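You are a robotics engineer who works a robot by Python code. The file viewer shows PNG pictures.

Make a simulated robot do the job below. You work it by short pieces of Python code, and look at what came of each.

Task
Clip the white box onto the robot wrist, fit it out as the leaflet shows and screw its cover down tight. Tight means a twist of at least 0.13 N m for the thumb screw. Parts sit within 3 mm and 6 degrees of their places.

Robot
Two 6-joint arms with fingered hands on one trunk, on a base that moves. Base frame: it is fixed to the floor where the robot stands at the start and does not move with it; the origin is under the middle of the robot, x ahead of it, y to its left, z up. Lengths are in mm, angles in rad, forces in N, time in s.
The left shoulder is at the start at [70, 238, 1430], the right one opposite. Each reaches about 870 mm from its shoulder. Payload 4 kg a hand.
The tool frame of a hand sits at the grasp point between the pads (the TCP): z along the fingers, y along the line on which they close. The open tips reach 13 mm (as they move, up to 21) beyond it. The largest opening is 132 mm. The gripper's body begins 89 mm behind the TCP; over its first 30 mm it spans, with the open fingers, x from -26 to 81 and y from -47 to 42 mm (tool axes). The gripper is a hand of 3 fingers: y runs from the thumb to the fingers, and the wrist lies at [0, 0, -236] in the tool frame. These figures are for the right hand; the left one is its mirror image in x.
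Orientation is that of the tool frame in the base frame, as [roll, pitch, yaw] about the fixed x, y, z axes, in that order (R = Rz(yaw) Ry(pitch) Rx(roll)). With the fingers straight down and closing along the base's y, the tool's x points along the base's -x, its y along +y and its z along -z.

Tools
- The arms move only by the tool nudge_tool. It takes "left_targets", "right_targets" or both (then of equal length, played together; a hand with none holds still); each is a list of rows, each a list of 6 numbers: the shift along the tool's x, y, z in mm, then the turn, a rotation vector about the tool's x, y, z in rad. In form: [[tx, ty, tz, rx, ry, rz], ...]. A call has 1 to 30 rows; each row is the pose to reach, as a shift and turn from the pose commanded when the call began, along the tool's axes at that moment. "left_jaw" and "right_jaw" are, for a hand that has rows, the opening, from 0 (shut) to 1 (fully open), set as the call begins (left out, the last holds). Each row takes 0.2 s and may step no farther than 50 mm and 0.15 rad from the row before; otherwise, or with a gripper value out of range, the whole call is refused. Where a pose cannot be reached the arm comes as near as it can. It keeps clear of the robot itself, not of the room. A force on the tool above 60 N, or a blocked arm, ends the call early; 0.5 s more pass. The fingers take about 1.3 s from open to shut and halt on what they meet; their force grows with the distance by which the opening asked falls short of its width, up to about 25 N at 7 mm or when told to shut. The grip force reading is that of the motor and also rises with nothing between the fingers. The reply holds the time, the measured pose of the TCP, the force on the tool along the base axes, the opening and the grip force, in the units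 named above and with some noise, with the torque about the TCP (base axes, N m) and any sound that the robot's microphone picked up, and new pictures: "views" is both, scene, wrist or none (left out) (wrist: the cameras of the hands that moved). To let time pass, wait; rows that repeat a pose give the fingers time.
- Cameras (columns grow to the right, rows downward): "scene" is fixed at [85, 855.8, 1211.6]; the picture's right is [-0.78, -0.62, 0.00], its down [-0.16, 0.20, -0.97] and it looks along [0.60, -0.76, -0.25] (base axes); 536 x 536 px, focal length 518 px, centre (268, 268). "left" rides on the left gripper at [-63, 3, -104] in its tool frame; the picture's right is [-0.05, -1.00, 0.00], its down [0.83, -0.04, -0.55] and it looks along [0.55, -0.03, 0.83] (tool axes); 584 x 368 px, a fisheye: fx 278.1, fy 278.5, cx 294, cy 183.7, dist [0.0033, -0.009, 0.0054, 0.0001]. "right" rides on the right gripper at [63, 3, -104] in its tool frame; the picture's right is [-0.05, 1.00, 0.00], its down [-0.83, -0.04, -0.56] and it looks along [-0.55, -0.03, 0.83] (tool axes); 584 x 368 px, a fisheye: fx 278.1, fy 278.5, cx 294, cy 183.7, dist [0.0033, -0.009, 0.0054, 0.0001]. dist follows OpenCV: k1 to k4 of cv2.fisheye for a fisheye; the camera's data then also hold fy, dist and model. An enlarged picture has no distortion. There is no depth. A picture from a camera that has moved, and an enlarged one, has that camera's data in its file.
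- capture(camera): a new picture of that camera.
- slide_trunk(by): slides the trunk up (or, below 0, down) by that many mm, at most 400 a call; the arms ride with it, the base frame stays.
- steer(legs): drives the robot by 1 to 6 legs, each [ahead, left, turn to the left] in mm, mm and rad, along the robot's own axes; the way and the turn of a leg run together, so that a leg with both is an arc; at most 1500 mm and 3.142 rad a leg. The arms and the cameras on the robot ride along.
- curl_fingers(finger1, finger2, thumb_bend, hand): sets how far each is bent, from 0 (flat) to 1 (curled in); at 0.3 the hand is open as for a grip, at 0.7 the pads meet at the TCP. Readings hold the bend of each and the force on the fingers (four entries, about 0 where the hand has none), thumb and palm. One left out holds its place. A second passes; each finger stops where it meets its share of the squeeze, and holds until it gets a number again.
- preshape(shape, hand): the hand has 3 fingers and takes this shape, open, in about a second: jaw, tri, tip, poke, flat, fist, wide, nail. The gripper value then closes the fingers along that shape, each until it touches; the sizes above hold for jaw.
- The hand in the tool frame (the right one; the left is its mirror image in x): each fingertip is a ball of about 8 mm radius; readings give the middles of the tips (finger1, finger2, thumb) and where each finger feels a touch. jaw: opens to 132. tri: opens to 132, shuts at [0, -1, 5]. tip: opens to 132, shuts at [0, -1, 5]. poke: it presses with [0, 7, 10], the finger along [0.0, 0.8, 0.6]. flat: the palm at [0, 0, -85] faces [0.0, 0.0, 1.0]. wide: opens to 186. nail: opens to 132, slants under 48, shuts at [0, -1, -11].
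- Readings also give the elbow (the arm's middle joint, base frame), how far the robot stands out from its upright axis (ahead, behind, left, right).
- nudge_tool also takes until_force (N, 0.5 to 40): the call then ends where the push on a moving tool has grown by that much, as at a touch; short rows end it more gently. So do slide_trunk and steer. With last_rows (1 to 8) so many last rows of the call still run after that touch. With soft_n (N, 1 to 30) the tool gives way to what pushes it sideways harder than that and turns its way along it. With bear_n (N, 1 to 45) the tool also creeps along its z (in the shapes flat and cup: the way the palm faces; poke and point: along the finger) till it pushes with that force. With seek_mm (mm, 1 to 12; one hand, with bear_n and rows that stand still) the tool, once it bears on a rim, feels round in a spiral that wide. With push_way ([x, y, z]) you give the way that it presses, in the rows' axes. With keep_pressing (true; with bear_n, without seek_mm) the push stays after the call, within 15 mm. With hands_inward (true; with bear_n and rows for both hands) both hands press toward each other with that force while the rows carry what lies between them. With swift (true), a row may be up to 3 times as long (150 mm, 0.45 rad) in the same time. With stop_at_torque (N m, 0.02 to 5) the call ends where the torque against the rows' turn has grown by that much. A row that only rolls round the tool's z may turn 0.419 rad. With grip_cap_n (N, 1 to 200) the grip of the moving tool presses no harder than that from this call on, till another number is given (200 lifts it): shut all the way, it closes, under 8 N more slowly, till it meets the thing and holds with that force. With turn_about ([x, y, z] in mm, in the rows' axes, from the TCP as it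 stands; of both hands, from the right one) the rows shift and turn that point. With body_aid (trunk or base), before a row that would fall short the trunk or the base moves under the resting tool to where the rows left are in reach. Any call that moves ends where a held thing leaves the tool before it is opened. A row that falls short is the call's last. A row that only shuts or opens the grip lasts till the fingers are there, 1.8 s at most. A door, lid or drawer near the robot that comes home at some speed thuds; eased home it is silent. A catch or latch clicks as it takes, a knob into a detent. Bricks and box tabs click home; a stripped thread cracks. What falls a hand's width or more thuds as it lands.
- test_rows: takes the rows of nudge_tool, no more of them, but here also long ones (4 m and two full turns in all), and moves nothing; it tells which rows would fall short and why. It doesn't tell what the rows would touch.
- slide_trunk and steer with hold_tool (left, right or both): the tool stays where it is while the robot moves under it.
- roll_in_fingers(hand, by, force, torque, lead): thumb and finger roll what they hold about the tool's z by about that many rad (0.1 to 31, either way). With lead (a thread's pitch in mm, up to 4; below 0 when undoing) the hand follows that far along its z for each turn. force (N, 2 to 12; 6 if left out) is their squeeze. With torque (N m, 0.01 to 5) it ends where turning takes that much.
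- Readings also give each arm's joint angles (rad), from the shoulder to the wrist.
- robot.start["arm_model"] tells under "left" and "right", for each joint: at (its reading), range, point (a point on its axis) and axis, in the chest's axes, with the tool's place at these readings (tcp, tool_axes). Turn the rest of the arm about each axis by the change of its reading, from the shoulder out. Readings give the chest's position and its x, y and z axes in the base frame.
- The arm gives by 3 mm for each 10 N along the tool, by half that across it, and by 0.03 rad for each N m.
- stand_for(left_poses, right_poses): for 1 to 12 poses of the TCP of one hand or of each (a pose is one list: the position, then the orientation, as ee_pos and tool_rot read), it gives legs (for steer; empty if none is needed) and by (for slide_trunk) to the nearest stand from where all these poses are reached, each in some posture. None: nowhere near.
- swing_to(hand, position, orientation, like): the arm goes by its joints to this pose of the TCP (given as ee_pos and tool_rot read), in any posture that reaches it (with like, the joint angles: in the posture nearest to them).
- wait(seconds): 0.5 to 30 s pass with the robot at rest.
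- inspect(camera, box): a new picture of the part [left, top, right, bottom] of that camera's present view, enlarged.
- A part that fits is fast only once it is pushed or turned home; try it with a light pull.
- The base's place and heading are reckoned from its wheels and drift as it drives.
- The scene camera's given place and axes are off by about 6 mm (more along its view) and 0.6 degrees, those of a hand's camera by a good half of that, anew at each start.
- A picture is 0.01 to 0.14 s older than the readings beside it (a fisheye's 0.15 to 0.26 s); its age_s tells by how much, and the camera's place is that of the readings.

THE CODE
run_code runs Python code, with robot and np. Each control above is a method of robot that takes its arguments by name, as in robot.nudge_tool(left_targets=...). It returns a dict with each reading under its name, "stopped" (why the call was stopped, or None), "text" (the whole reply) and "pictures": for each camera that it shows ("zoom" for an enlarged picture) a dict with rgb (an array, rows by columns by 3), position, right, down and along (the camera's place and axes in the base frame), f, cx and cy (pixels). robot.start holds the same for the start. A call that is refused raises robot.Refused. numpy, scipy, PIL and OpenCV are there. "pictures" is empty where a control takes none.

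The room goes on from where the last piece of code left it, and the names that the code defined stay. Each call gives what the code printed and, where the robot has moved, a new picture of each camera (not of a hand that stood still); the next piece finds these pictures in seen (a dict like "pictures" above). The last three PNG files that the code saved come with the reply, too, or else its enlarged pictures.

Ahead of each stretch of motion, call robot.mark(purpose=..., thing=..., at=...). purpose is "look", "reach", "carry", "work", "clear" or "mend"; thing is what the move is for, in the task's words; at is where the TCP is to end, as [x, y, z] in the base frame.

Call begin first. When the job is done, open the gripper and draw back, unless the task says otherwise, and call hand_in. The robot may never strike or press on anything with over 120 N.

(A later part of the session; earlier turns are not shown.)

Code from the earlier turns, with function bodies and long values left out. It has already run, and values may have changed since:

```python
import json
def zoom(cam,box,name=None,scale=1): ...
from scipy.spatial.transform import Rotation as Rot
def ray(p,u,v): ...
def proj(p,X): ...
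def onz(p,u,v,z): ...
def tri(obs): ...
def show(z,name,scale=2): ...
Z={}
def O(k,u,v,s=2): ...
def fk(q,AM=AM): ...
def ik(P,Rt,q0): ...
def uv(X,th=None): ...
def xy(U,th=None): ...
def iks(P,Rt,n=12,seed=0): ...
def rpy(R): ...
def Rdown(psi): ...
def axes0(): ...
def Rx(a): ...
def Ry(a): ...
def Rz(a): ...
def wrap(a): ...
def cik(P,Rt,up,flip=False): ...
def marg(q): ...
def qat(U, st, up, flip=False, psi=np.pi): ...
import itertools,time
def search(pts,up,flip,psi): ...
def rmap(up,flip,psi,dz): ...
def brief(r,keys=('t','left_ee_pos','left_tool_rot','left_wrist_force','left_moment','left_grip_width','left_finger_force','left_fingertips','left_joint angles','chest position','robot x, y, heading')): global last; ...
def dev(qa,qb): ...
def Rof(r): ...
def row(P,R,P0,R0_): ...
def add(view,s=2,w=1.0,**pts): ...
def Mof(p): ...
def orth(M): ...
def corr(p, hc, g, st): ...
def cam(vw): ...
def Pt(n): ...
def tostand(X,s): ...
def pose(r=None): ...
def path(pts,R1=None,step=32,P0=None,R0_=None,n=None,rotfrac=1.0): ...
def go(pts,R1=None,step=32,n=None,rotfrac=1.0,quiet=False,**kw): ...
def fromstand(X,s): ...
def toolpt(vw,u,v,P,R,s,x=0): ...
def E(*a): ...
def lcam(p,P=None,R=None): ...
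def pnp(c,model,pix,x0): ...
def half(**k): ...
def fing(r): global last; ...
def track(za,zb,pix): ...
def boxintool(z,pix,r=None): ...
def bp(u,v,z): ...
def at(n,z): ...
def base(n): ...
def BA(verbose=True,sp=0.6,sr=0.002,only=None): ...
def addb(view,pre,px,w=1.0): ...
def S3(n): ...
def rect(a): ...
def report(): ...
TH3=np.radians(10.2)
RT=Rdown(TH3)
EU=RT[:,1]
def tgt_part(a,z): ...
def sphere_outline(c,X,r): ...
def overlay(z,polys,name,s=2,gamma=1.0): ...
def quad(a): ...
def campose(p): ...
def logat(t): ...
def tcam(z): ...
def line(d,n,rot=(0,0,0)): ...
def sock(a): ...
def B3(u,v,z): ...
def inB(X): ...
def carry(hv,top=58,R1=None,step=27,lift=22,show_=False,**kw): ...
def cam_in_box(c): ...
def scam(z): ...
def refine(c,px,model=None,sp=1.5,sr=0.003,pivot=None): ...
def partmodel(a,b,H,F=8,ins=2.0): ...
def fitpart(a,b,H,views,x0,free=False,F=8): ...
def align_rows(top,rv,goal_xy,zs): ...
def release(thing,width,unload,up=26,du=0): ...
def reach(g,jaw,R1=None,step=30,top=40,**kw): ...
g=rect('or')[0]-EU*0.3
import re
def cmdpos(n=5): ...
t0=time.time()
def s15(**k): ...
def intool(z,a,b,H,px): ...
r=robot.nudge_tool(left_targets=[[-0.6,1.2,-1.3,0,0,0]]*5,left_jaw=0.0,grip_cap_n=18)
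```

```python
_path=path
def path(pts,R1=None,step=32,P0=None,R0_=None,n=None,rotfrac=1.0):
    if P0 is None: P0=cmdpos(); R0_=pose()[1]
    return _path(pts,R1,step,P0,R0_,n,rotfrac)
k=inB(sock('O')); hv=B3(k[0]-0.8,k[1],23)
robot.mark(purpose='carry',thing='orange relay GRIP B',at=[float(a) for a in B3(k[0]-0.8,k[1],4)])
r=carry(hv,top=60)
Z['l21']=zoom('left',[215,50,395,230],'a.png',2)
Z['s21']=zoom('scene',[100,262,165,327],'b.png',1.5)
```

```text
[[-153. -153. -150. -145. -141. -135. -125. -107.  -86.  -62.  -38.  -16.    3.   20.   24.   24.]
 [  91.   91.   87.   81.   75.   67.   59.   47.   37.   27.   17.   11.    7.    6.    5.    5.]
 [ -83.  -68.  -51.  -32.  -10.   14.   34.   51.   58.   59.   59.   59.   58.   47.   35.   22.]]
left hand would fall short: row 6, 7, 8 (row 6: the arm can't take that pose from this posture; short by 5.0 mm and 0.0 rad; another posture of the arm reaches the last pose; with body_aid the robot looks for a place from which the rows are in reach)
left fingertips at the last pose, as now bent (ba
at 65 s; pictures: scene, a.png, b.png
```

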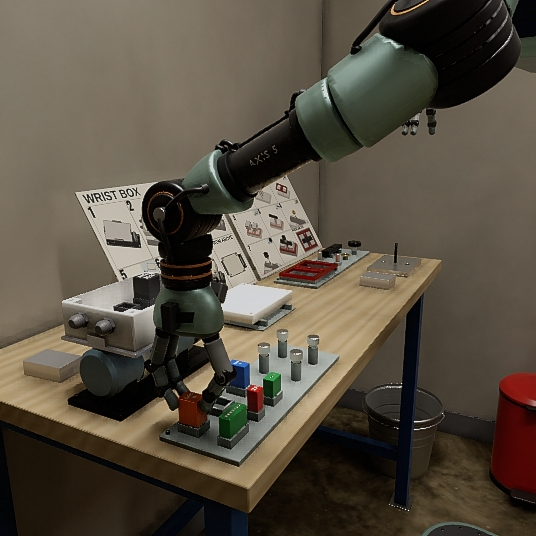

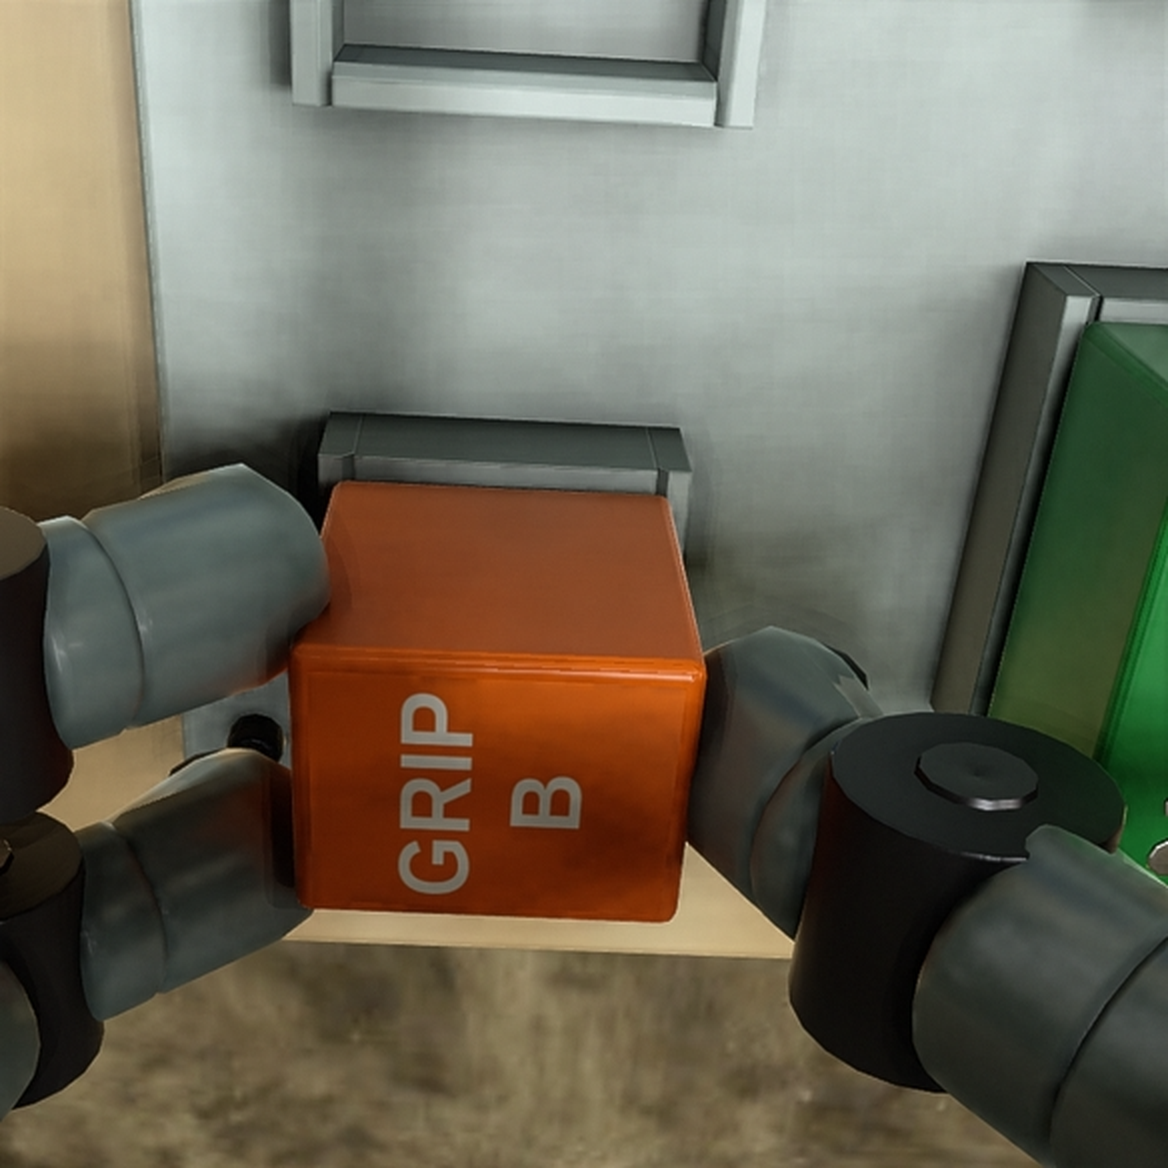

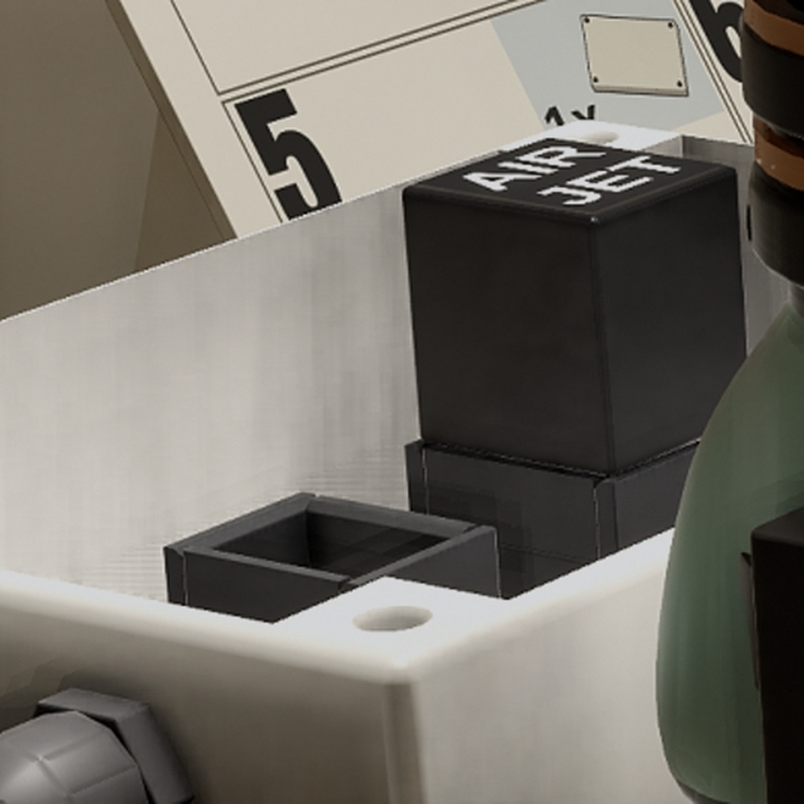

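```python
CH=np.array([234.3,-126.2,1483.5])
def pathinfo(rows):
    P0=cmdpos(2); R0_=pose()[1]; Pp=[P0+R0_@np.array(r_[:3]) for r_ in rows]
    q2=[(lambda q:9 if q is None else q[1])(cik(Rz(0.011)@(p-CH),Rz(0.011)@R0_@Rot.from_rotvec(r_[3:]).as_matrix(),False,True)) for p,r_ in zip(Pp,rows)]
    print(np.array([inB(p) for p in Pp]).round(0).T,'\nq2',np.array(q2)); return max(q2)
def carry(hv,top=58,R1=None,step=27,lift=22,vmid=10,dry=False,**kw):
    P0=cmdpos(); a=inB(P0); b=inB(hv); mix=lambda f:a[1]+(b[1]-a[1])*f
    via=[P0+[0,0,lift],B3(max(a[0]+6,-175),a[1]+0.3*(min(mix(.3),vmid)-a[1]),a[2]+lift+40),B3(-126,min(mix(0.45),vmid+12),top-32),B3(-92,min(mix(0.65),vmid),top-2),B3(min(b[0]-18,(b[0]-92)/2+30),mix(0.97) if b[1]<vmid else b[1]-8,top),B3(b[0],b[1],(b[2]+top)/2-2),hv]
    rows=path(via,RT if R1 is None else R1,step=step)
    t=robot.test_rows(left_targets=rows)['text']; m=pathinfo(rows)
    if dry or m>1.4 or not t.startswith('every'): print('NOT MOVED',t[:200]); return None
    r=robot.nudge_tool(left_targets=rows+[rows[-1]],**kw); fing(r); print(r['left_tool_rot']); return r
r=carry(hv,top=60,vmid=5)
if r:
    Z['l21']=zoom('left',[215,50,395,230],'a.png',2)
    Z['s21']=zoom('scene',[100,262,165,327],'b.png',1.5)
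```

```text
[[-153. -153. -151. -148. -144. -138. -129. -114.  -93.  -68.  -41.  -17.    2.   20.   24.   24.]
 [  90.   90.   81.   66.   52.   34.   20.   11.    5.    1.   -1.   -3.   -2.    3.    5.    5.]
 [ -81.  -67.  -51.  -34.  -16.    3.   23.   43.   58.   59.   60.   60.   59.   48.   36.   23.]] 
q2 [0.97 1.03 1.09 1.15 1.22 1.3  1.36 1.36 1.23 1.06 0.94 0.85 0.79 0.73 0.71 0.69]
t 68.3 pos [717.2, 399.4, 1010.3] F [-0.4, 0.6, -0.5] M [-0.02, 0.01, -0.03] w 26.0 ff [7.8, 7.6, 0.0, 0.1, 15.3, 0.1] 
   tips [[-12.4, 20.6, 4.8], [12.1, 20.5, 4.9], [0.4, -20.0, 3.0]] touch [[-10.1, 15.6, 5.2], [11.1, 14.4, 5.1], [0.7, -13.4, 3.2]] 
[-3.139, 0.005, 1.747]
at 68 s; pictures: scene, left, a.png, b.png
```

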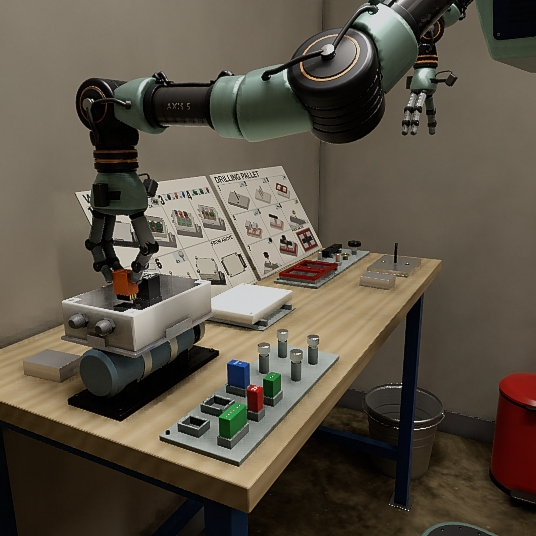

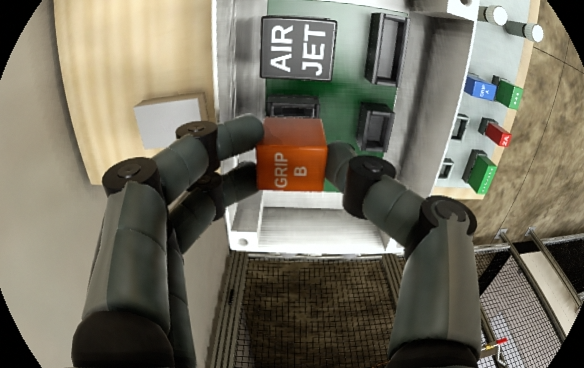

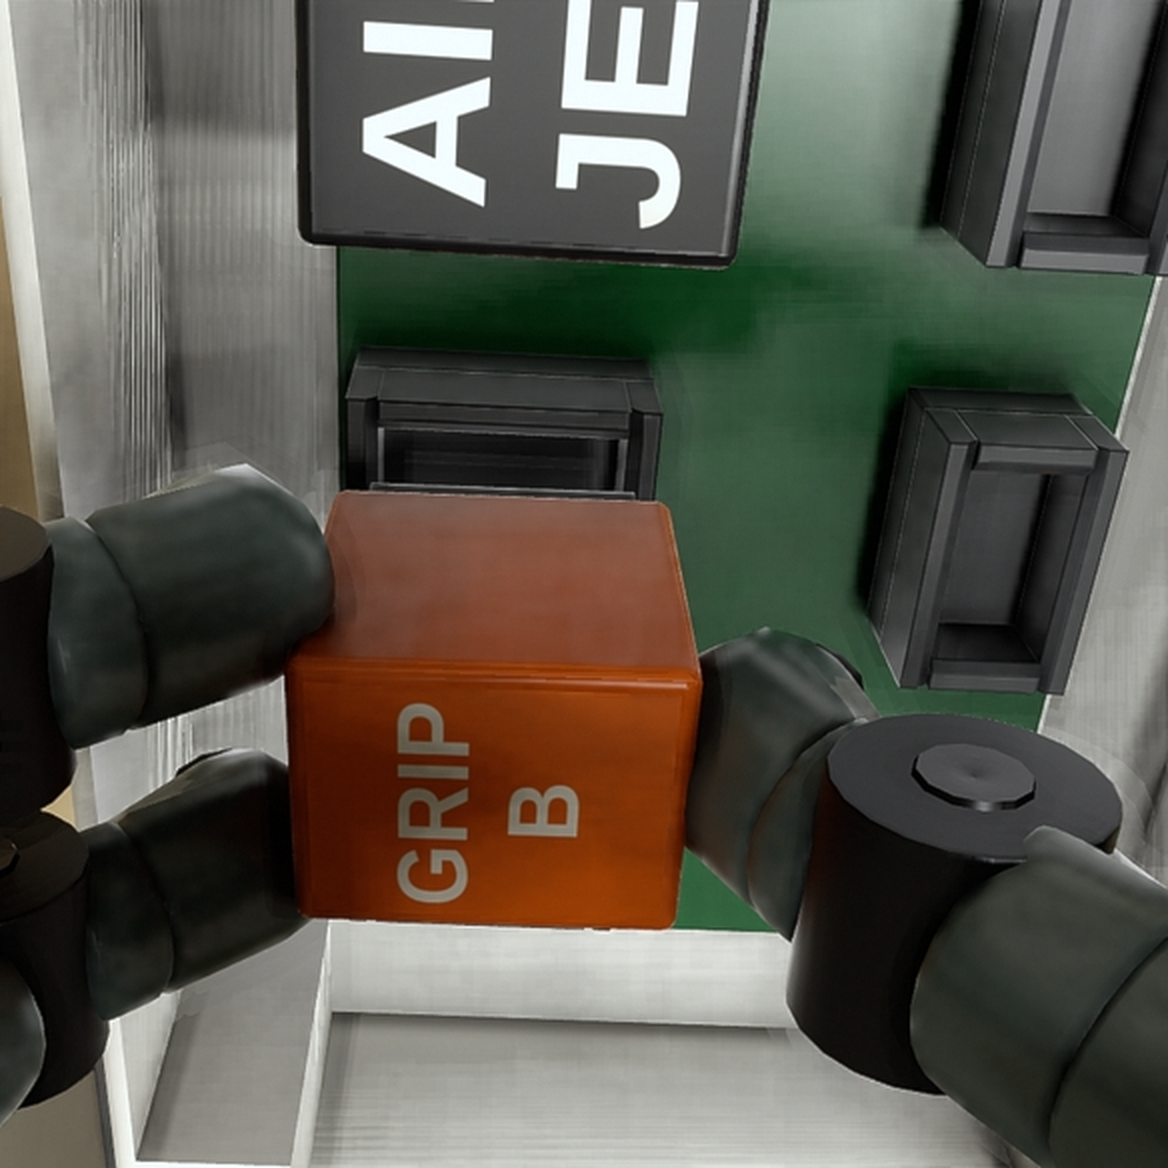

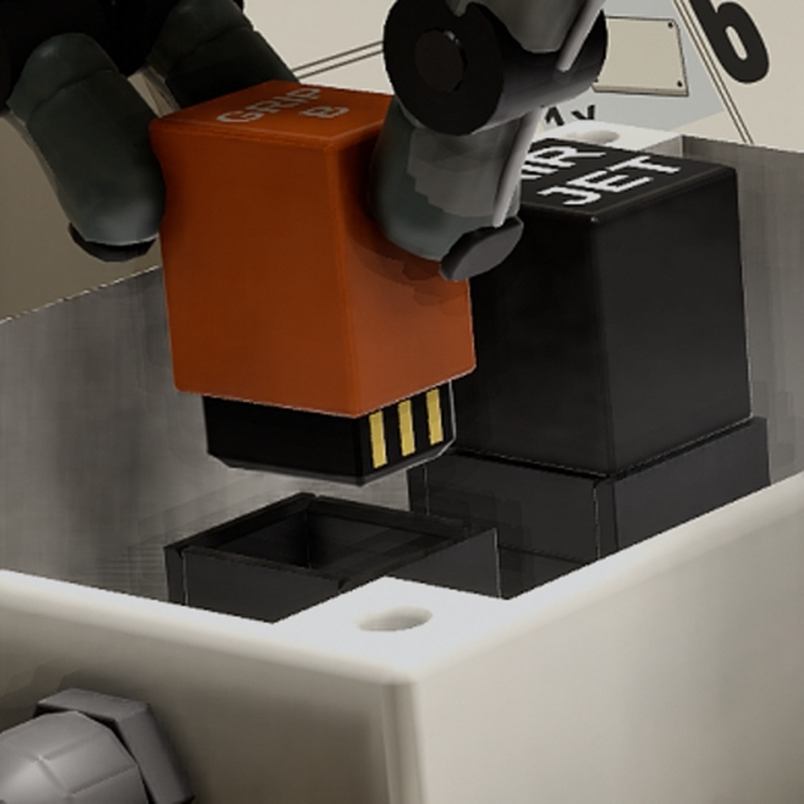

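```python
def measure(zl,zs,a,b,H,pbox,ppart,pscene,skey):
    c1=refine(cam_in_box(lcam(zl)),pbox); c2=scam(zs); c2['position']=c2['position']+np.array([-.2,.23,.16])
    x0=inB(pose()[0])+[0,0,3]; views=[(c1,ppart,1)]+([(c2,pscene,.5)] if pscene else [])
    top,rv,foot=fitpart(a,b,H,views,x0,True); print('socket',inB(sock(skey)),'tcp',inB(pose()[0])); return top,rv,foot
top,rv,foot=measure(Z['l21'],Z['s21'],29,22,34,
 half(O_pm=(346,396),O_mm=(663,414),G3_pm=(948,442),G3_mm=(1129,451),G3_mp=(1062,695),G3_pp=(898,687),G7_pp=(987,266)),
 half(tpm=(286,654),tmm=(702,670),tmp=(674,930),tpp=(298,916),bpm=(341,491),bmm=(667,503),fpm=(370,484),fmm=(635,495)),
 s15(tpp=(149,121),tpm=(275,80),tmp=(333,142),bpp=(175,388),bmp=(358,419),bmm=(476,368),fpp=(207,453),fmp=(361,476),fmm=(455,437)),'O')
```

```text
cam shift [ 0.88 -0.68  1.02] [-0.08 -1.58  1.56] rms 0.7
  top [25.43  5.15 28.27] rot deg [0.61 1.38 1.33] H,F,inset [33.79  8.32  2.53] foot [ 24.36   5.6  -15.82] rms 1.47
socket [ 24.99   5.14 -26.13] tcp [24.06  4.06 24.1 ]
at 68 s; pictures: none, as the robot has not moved
```

```python
def push(thing,top,rv,skey,seat,over=10,force=22):
    ks=inB(sock(skey)); zs=[top[2]-2.5]; zs+=list(np.linspace(top[2]-7,seat+5,4))+list(np.linspace(seat+2,seat-over,5))
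    rows=align_rows(top,rv,ks,zs); robot.mark(purpose='work',thing=thing,at=[float(a) for a in B3(ks[0]-1,ks[1],seat-4)])
    r=robot.nudge_tool(left_targets=rows,until_force=force); fing(r); print([l for l in r['text'].split('\n') if 'heard' in l],inB(pose()[0]),'cmd',inB(cmdpos(3))); return r
r=push('orange relay GRIP B',top,rv*0.8,'O',7.5)
Z['l22']=zoom('left',[215,50,395,230],'a.png',1.2)
Z['s22']=zoom('scene',[100,262,165,327],'b.png',1.5)
```

```text
t 70.5 pos [717.2, 398.9, 988.6] F [-0.8, -0.6, 18.0] M [-0.02, 0.04, -0.01] w 26.9 ff [9.7, 9.8, 0.0, 0.1, 20.6, 0.0] 
   tips [[-12.4, 20.6, 4.8], [12.1, 20.1, 4.1], [0.4, -20.0, 3.0]] touch [[-10.9, 14.8, 3.5], [10.9, 15.4, 3.7], [-0.3, -13.7, 2.8]] 
['heard: snap'] [23.97  3.57  2.4 ] cmd [24.06  5.52 -7.21]
at 71 s; pictures: scene, right, left, a.png, b.png
```

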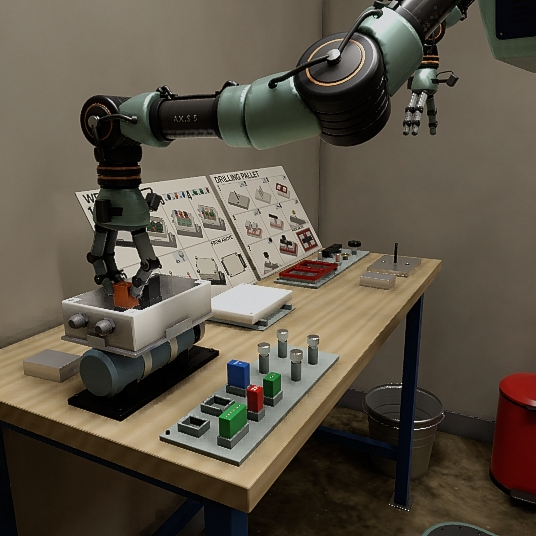

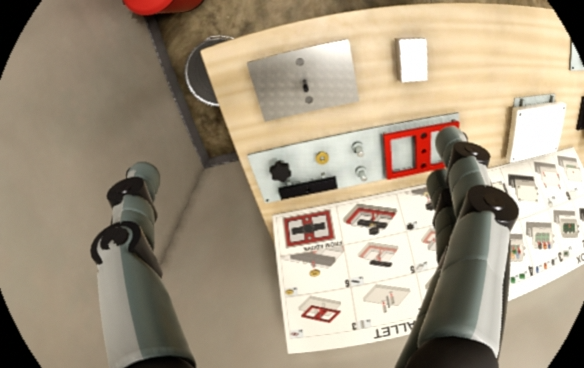

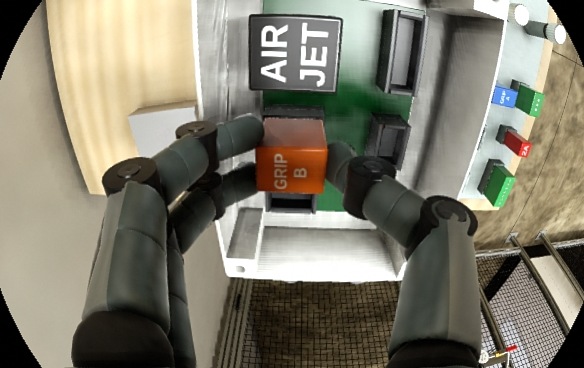

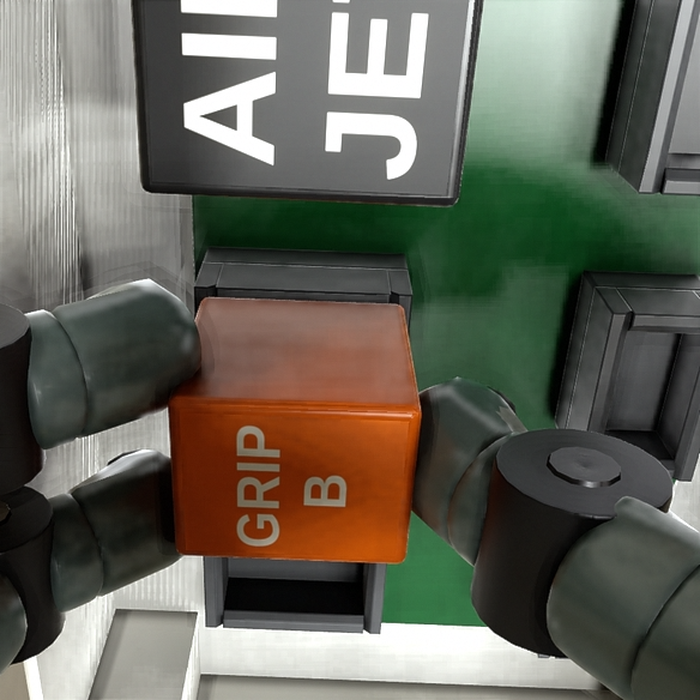

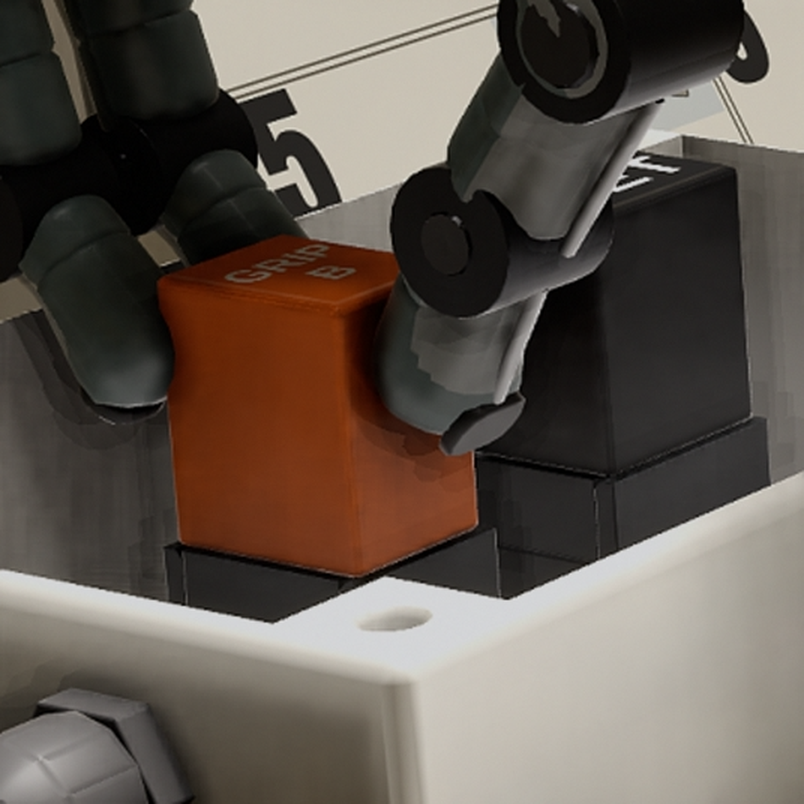

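```python
def reach(g,jaw,R1=None,step=30,top=40,vmid=5,dry=False,**kw):
    P0=cmdpos(); a=inB(P0); b=inB(g); mix=lambda f:a[1]+(b[1]-a[1])*f
    via=[B3(min(a[0]-30,(a[0]-85)/2),min(mix(0.15),vmid+20),max(top,a[2]+2)),B3(-100,min(mix(0.55),vmid+10),top-5),B3(max(b[0]+12,-165),mix(0.93) if b[1]<vmid else b[1]-0.3*(b[1]-vmid),b[2]+62),g+[0,0,26],g]
    rows=path(via,RT if R1 is None else R1,step=step)
    t=robot.test_rows(left_targets=rows)['text']; m=pathinfo(rows)
    if dry or m>1.42 or not t.startswith('every'): print('NOT MOVED',t[:200]); return None
    r=robot.nudge_tool(left_targets=rows+[rows[-1]],left_jaw=jaw/132,**kw); fing(r); print(r['left_tool_rot']); return r
release('orange relay GRIP B',33,10.5,up=30,du=-3)
g=rect('bl')[0]+EU*0.5; g[2]=892.5
robot.mark(purpose='reach',thing='blue relay GRIP A',at=[float(a) for a in g])
r=reach(g,41)
Z['l23']=zoom('left',[215,70,375,230],'a.png',1.5)
```

```text
t 71.3 pos [717.8, 400.8, 990.8] F [0.8, -2.3, -0.6] M [-0.01, -0.01, 0.0] w 26.8 ff [8.8, 8.7, 0.1, 0.0, 16.6, 0.0] 
   tips [[-12.4, 20.6, 4.8], [12.2, 19.3, 5.2], [0.4, -20.0, 3.0]] touch [[-10.3, 15.3, 5.7], [10.6, 14.1, 3.8], [0.2, -13.9, 2.4]] 
t 73.0 pos [714.5, 401.0, 1021.8] F [-0.2, -1.1, 0.0] M [0.07, 0.01, 0.02] w 33.8 ff [0.0, 0.1, 0.1, 0.1, 0.0, 0.1] 
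   tips [[-12.1, 23.6, 5.3], [11.5, 23.7, 5.1], [0.9, -24.8, 2.8]] touch None 
[[   9.   -9.  -30.  -57.  -85. -107. -123. -136. -146. -153. -154. -154.]
 [   5.    4.    2.   -2.   -6.  -10.  -14.  -17.  -19.  -20.  -20.  -20.]
 [  37.   39.   40.   39.   37.   32.   11.  -18.  -42.  -63.  -80.  -94.]] 
q2 [0.75 0.8  0.86 0.94 1.05 1.13 1.09 1.   0.92 0.86 0.8  0.75]
t 75.9 pos [547.8, 344.5, 893.8] F [0.7, 0.8, 0.0] M [-0.03, -0.01, 0.01] w 41.0 ff [0.1, 0.1, 0.1, 0.0, 0.1, 0.0] 
   tips [[-11.6, 30.0, 5.1], [12.0, 28.0, 5.3], [0.3, -29.5, 3.4]] touch None 
[3.141, 0.0, 1.749]
at 76 s; pictures: scene, right, left, a.png
```

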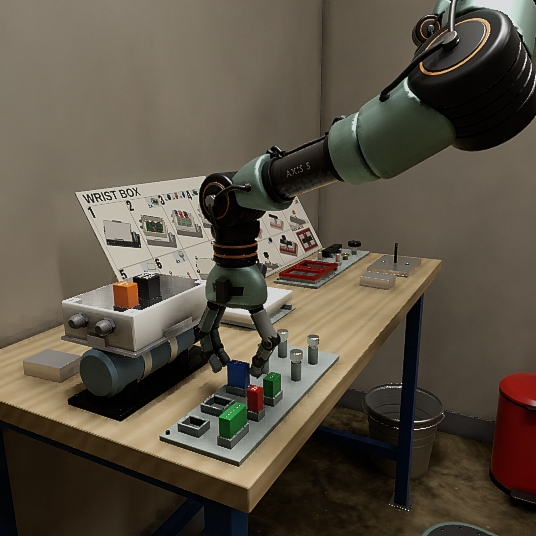

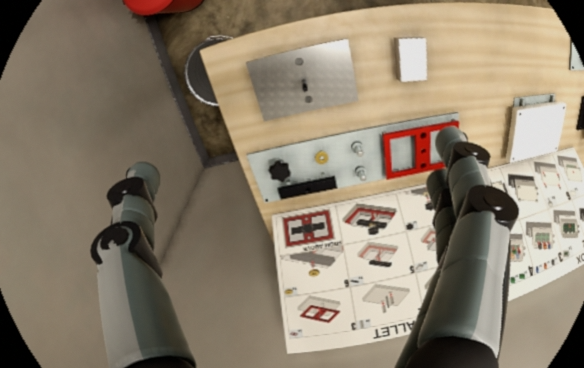

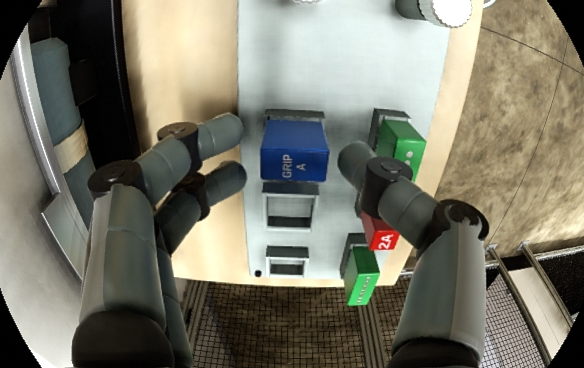

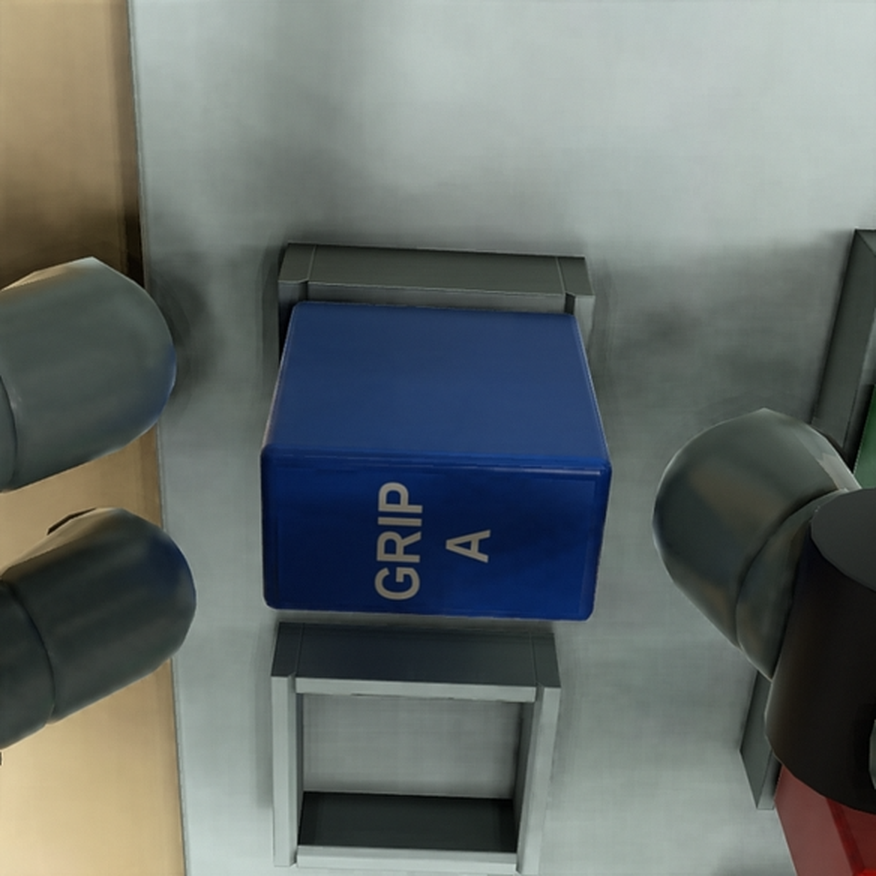

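```python
top,rv=intool(Z['l23'],29,16,34,s15(tpm=(261,449),tmm=(612,462),tmp=(589,622),tpp=(266,609),bpm=(297,301),bmm=(576,314)))
def grip(top,ztop=2.0,u0=0.3,cap=18,n=5,dv=0.3):
    d=[float(top[1]+dv),float(top[0]-u0),float(ztop-top[2]),0,0,0]; print('shift',np.round(d,1))
    r=robot.nudge_tool(left_targets=[d]*n,left_jaw=0.0,grip_cap_n=cap); fing(r); return r
r=grip(top)
Z['l24']=zoom('left',[215,70,375,230],'a.png',1.5)
```

```text
top [-0.47  0.01 -0.02] rot deg [0.65 0.33 0.29] H,F,inset [34.  8.  2.] foot [ -0.72   0.51 -44.02] rms 0.38
shift [ 0.3 -0.8  2.   0.   0.   0. ]
t 77.4 pos [544.7, 344.4, 889.1] F [-0.26, 0.05, 0.03] M [0.0, 0.0, 0.01] w 24.7 ff [5.5, 6.0, 0.0, 0.0, 11.4, 0.1] 
   tips [[-11.7, 20.1, 4.6], [11.8, 19.9, 5.5], [-0.9, -19.5, 3.9]] touch [[-6.8, 15.9, 4.7], [8.9, 15.9, 4.9], [-0.3, -12.8, 3.6]]
at 77 s; pictures: scene, left, a.png
```

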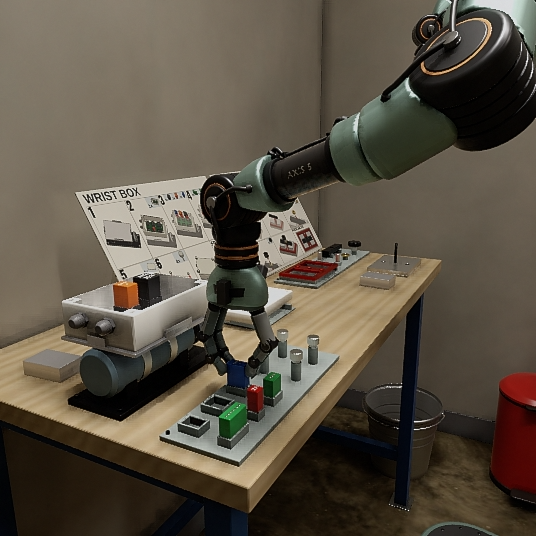

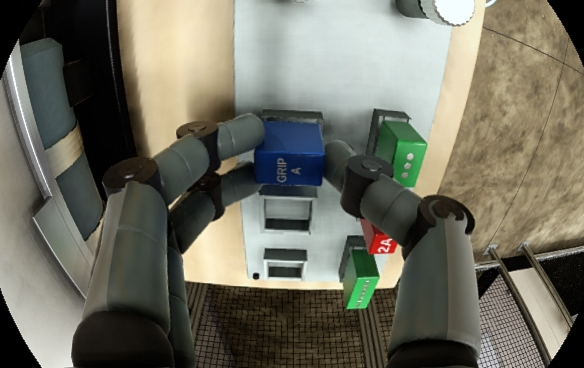

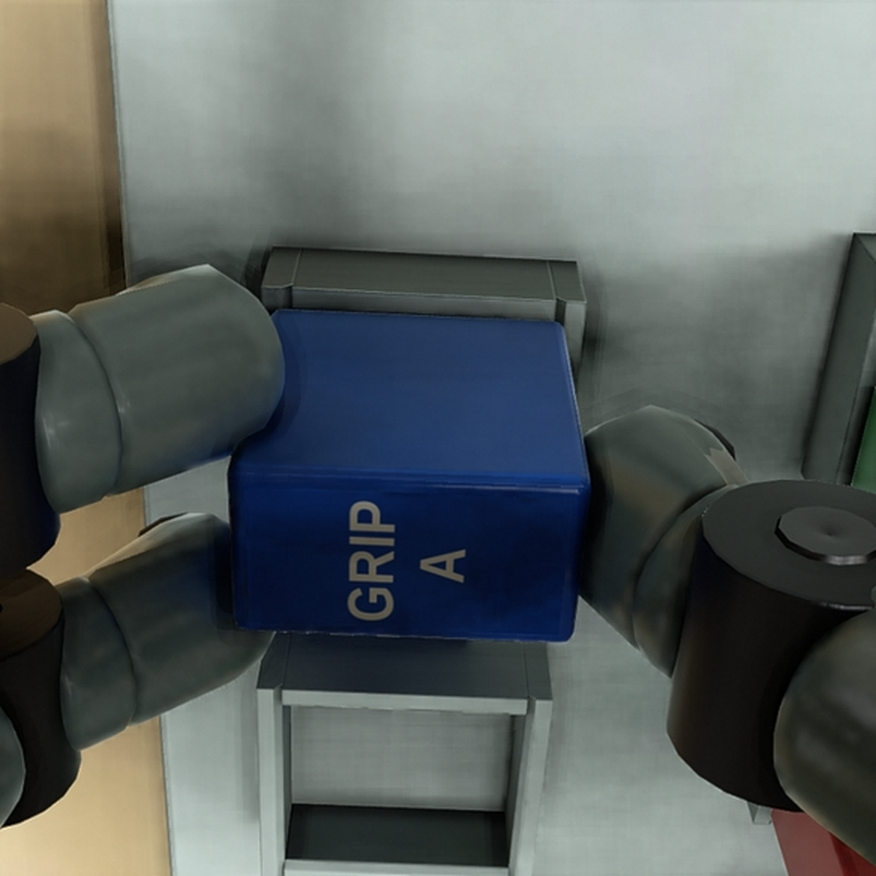

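```python
k=inB(sock('B')); hv=B3(k[0]-1.3,k[1],23)
robot.mark(purpose='carry',thing='blue relay GRIP A',at=[float(a) for a in B3(k[0]-1.3,k[1],4)])
r=carry(hv,top=60,vmid=12)
if r:
    Z['l25']=zoom('left',[215,50,395,230],'a.png',2)
    Z['s25']=zoom('scene',[82,268,147,333],'b.png',1.5)
```

```text
[[-154. -154. -152. -147. -141. -131. -118.  -95.  -71.  -44.  -20.   -0.   19.   24.   24.]
 [ -19.  -19.  -16.  -11.   -3.    7.   12.   12.   16.   25.   33.   39.   45.   46.   46.]
 [ -84.  -68.  -49.  -28.   -5.   18.   40.   58.   59.   60.   60.   59.   49.   36.   23.]] 
q2 [0.79 0.84 0.92 1.01 1.13 1.28 1.38 1.28 1.12 1.01 0.92 0.86 0.8  0.77 0.75]
t 80.8 pos [708.2, 439.9, 1010.1] F [0.9, 0.6, 0.6] M [0.02, -0.02, 0.01] w 23.8 ff [6.7, 10.0, 0.0, 0.0, 15.6, 0.1] 
   tips [[-11.5, 18.8, 4.3], [11.8, 19.9, 5.5], [0.0, -19.3, 3.9]] touch [[-6.8, 16.6, 5.0], [9.2, 15.9, 4.8], [-0.3, -12.8, 4.0]] 
[3.141, 0.0, 1.749]
at 81 s; pictures: scene, left, a.png, b.png
```

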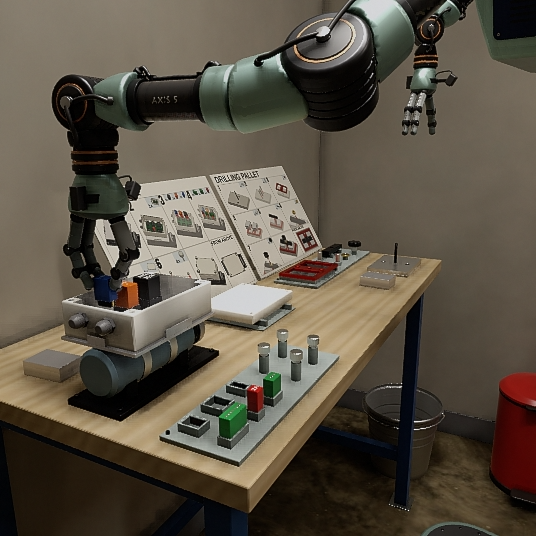

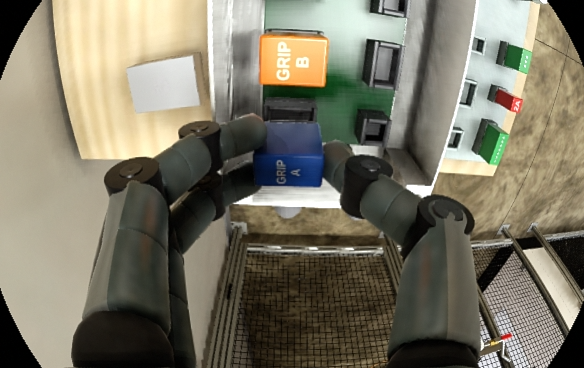

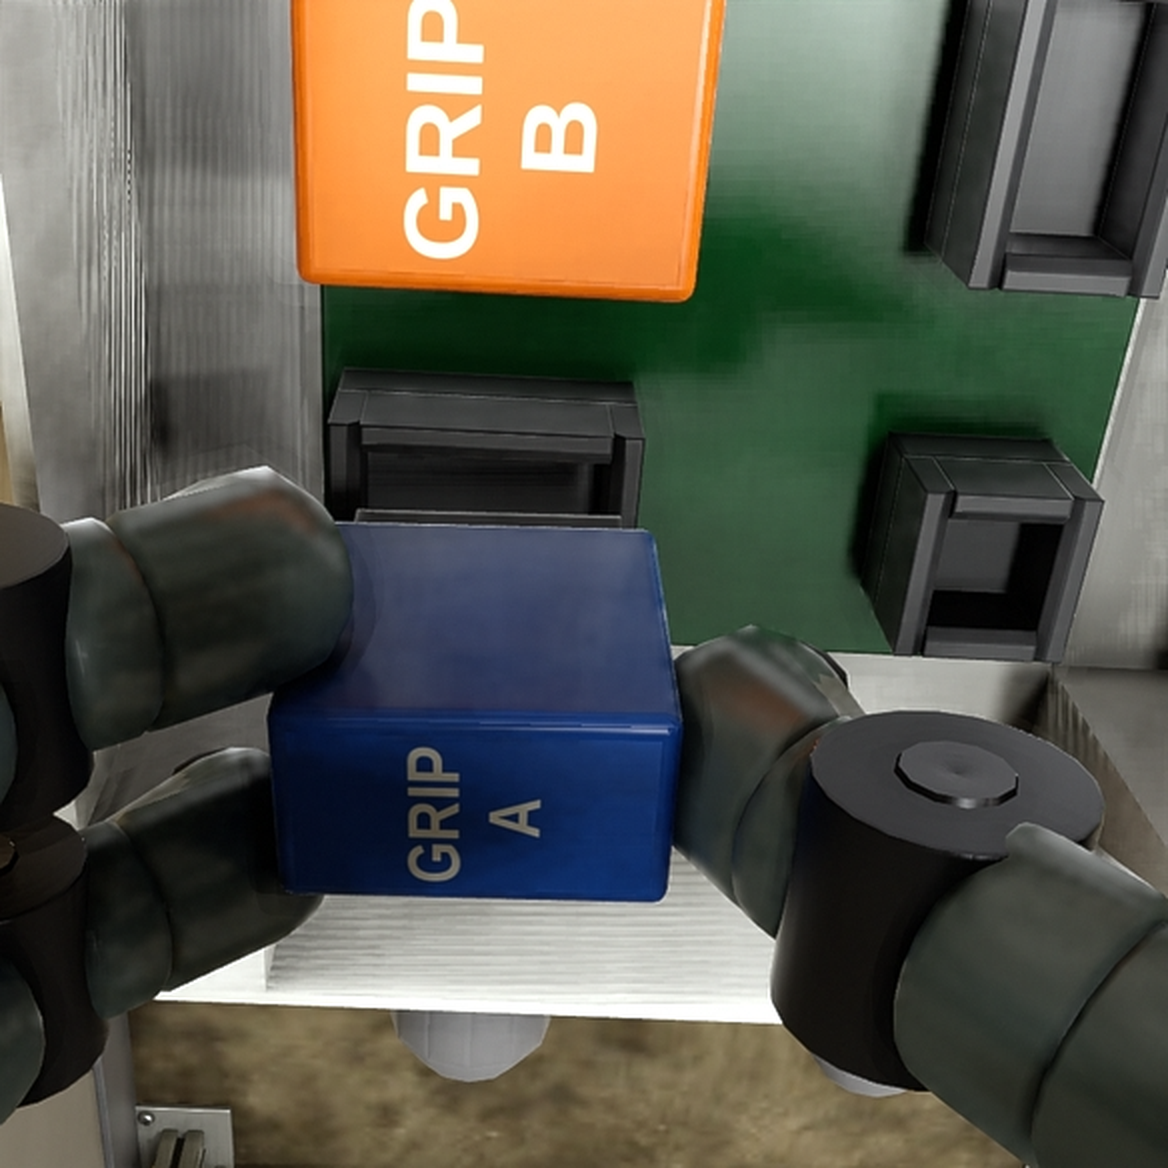

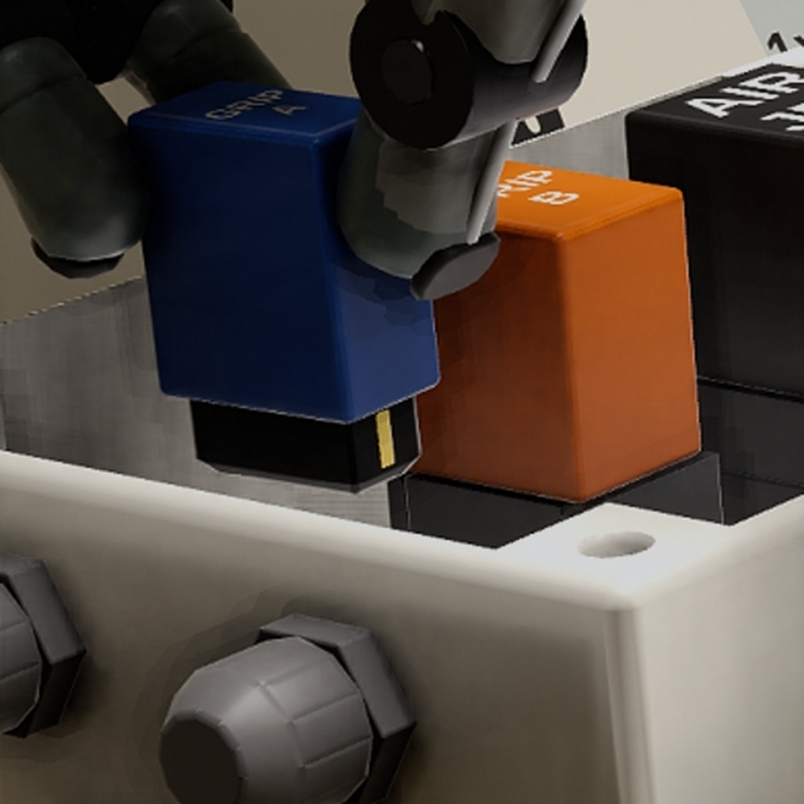

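```python
top,rv,foot=measure(Z['l25'],Z['s25'],29,16,34,
 half(B_pm=(328,421),B_mm=(645,438),R_pm=(925,490),R_mm=(1104,499),R_mp=(1056,662),R_pp=(894,654),G3_pp=(968,288),G3_mp=(1158,298)),
 half(tpm=(268,703),tmm=(683,714),tmp=(662,902),tpp=(283,892),bmm=(651,530),fpm=(357,510),fmm=(622,515)),
 s15(tpp=(127,115),tpm=(224,81),tmp=(317,139),bpp=(162,391),bmp=(348,424),bmm=(440,384),fpp=(197,458),fmp=(354,484),fmm=(421,454)),'B')
```

```text
cam shift [ 0.41 -0.66  0.93] [ 1.31 -0.16  1.65] rms 0.92
  top [24.81 46.27 29.25] rot deg [-0.55  0.96  1.73] H,F,inset [33.49  8.31  2.48] foot [ 24.08  45.84 -14.54] rms 0.78
socket [ 24.95  46.13 -26.14] tcp [22.37 45.51 23.9 ]
at 81 s; pictures: none, as the robot has not moved
```

```python
r=push('blue relay GRIP A',top,rv*0.85,'B',7.5)
Z['l26']=zoom('left',[215,50,395,230],'a.png',1.2)
Z['s26']=zoom('scene',[82,268,147,333],'b.png',1.2)
```

```text
t 83.2 pos [709.4, 441.2, 987.7] F [-1.9, -0.8, 17.3] M [0.03, 0.04, -0.02] w 24.6 ff [7.6, 13.0, 0.1, 0.0, 19.9, 0.1] 
   tips [[-12.8, 17.8, 3.2], [12.3, 20.0, 4.0], [0.5, -19.2, 2.9]] touch [[-5.6, 15.4, 4.3], [10.4, 16.6, 4.0], [0.4, -12.2, 2.8]] 
['heard: snap'] [23.78 46.58  1.5 ] cmd [24.11 45.58 -8.84]
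at 83 s; pictures: scene, right, left, a.png, b.png
```

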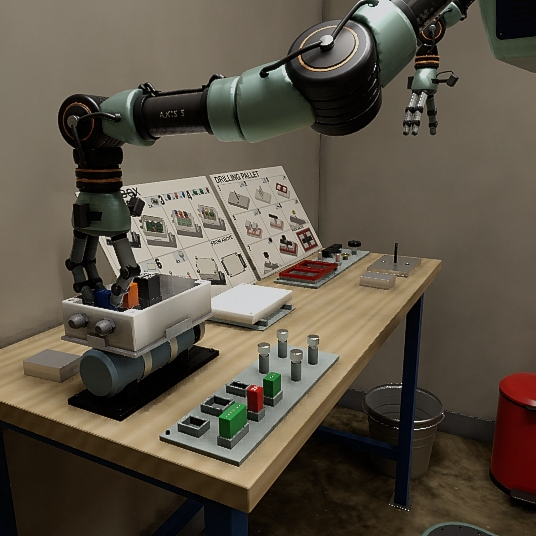

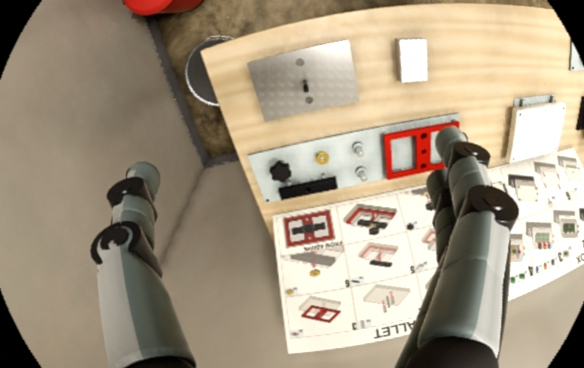

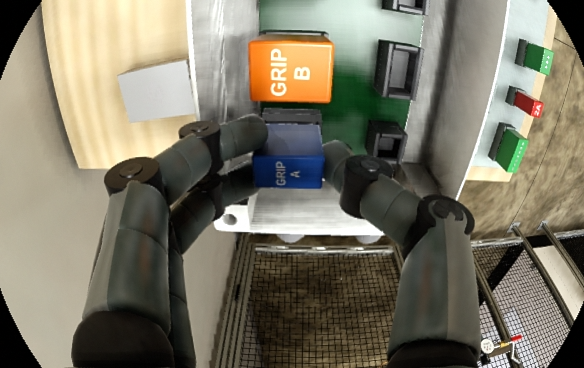

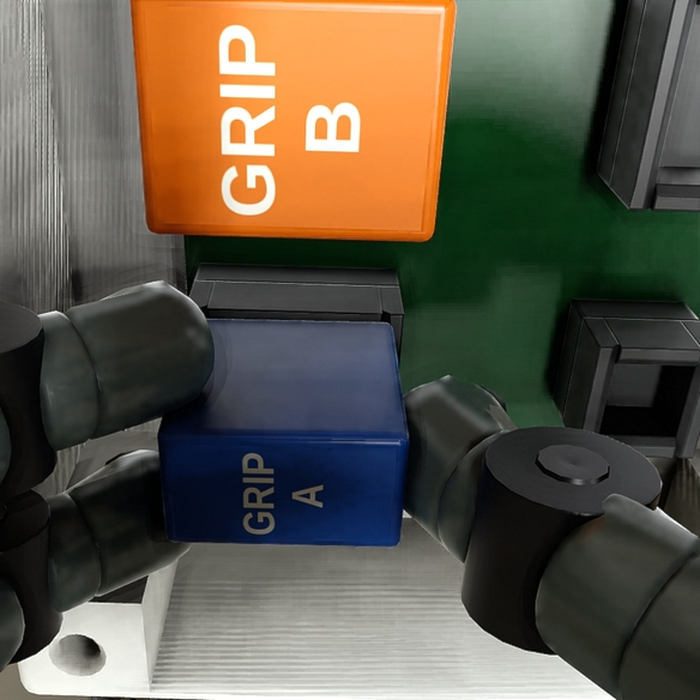

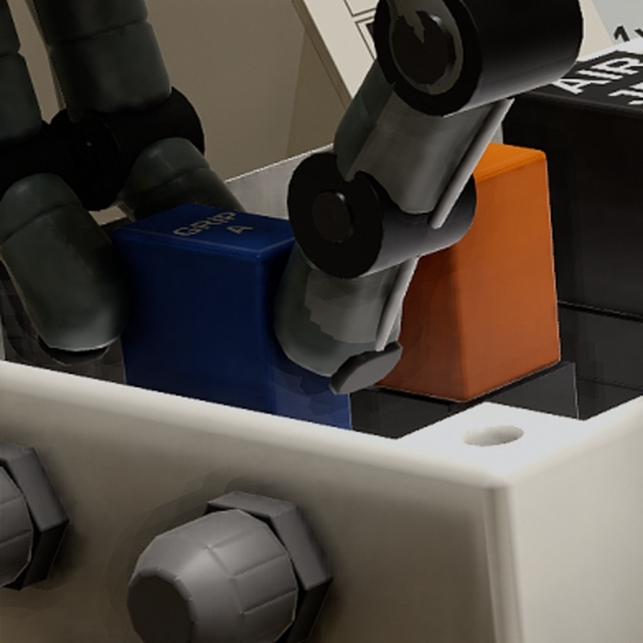

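```python
def jt(z,px,s,r,x):
    c=scam(z); P,R=pose(r); Pb=inB(P); Rb=Rz(-TH3)@R; o,d=ray(c,px[0]/s,px[1]/s); o=Rb.T@(o-Pb); d=Rb.T@d; return (o+d*(x-o[0])/d[0])[1:].round(1)
r16=logat(50.9); print('tips',r16['left_fingertips'],'fD',jt(Z['s16'],(92,322),1.5,r16,22.5),'fP',jt(Z['s16'],(47,146),1.5,r16,23),'tD',jt(Z['s16'],(453,352),1.5,r16,11),'tP',jt(Z['s16'],(543,232),1.5,r16,12))
r17=logat(54.4); print('fD',jt(Z['s17'],(33,72),2,r17,22.5),'tD',jt(Z['s17'],(672,78),2,r17,11), 'knuckle edge',jt(Z['s17'],(45,153),2,r17,22),jt(Z['s17'],(680,171),2,r17,11))
r19=logat(63.4); print('tips',r19['left_fingertips'],'tD',jt(Z['s19'],(428,397),1.5,r19,11))
z=zoom('scene',[60,225,160,325],'a.png',1.5); Z['s26b']=z
```

```text
tips [[-12.3, 22.9, 4.8], [11.7, 23.0, 4.9], [0.3, -21.8, 3.3]] fD [ 39.8 -11.5] fP [ 47.5 -44.5] tD [-29.8 -16.1] tP [-49.1 -43.3]
fD [ 35.6 -12.4] tD [-31.2 -16.4] knuckle edge [35.5 -4.5] [-31.4  -7.7]
tips [[-11.7, 27.8, 5.0], [12.0, 28.1, 6.3], [-0.1, -29.9, 3.6]] tD [-37.1 -17.6]
at 83 s; pictures: a.png
```

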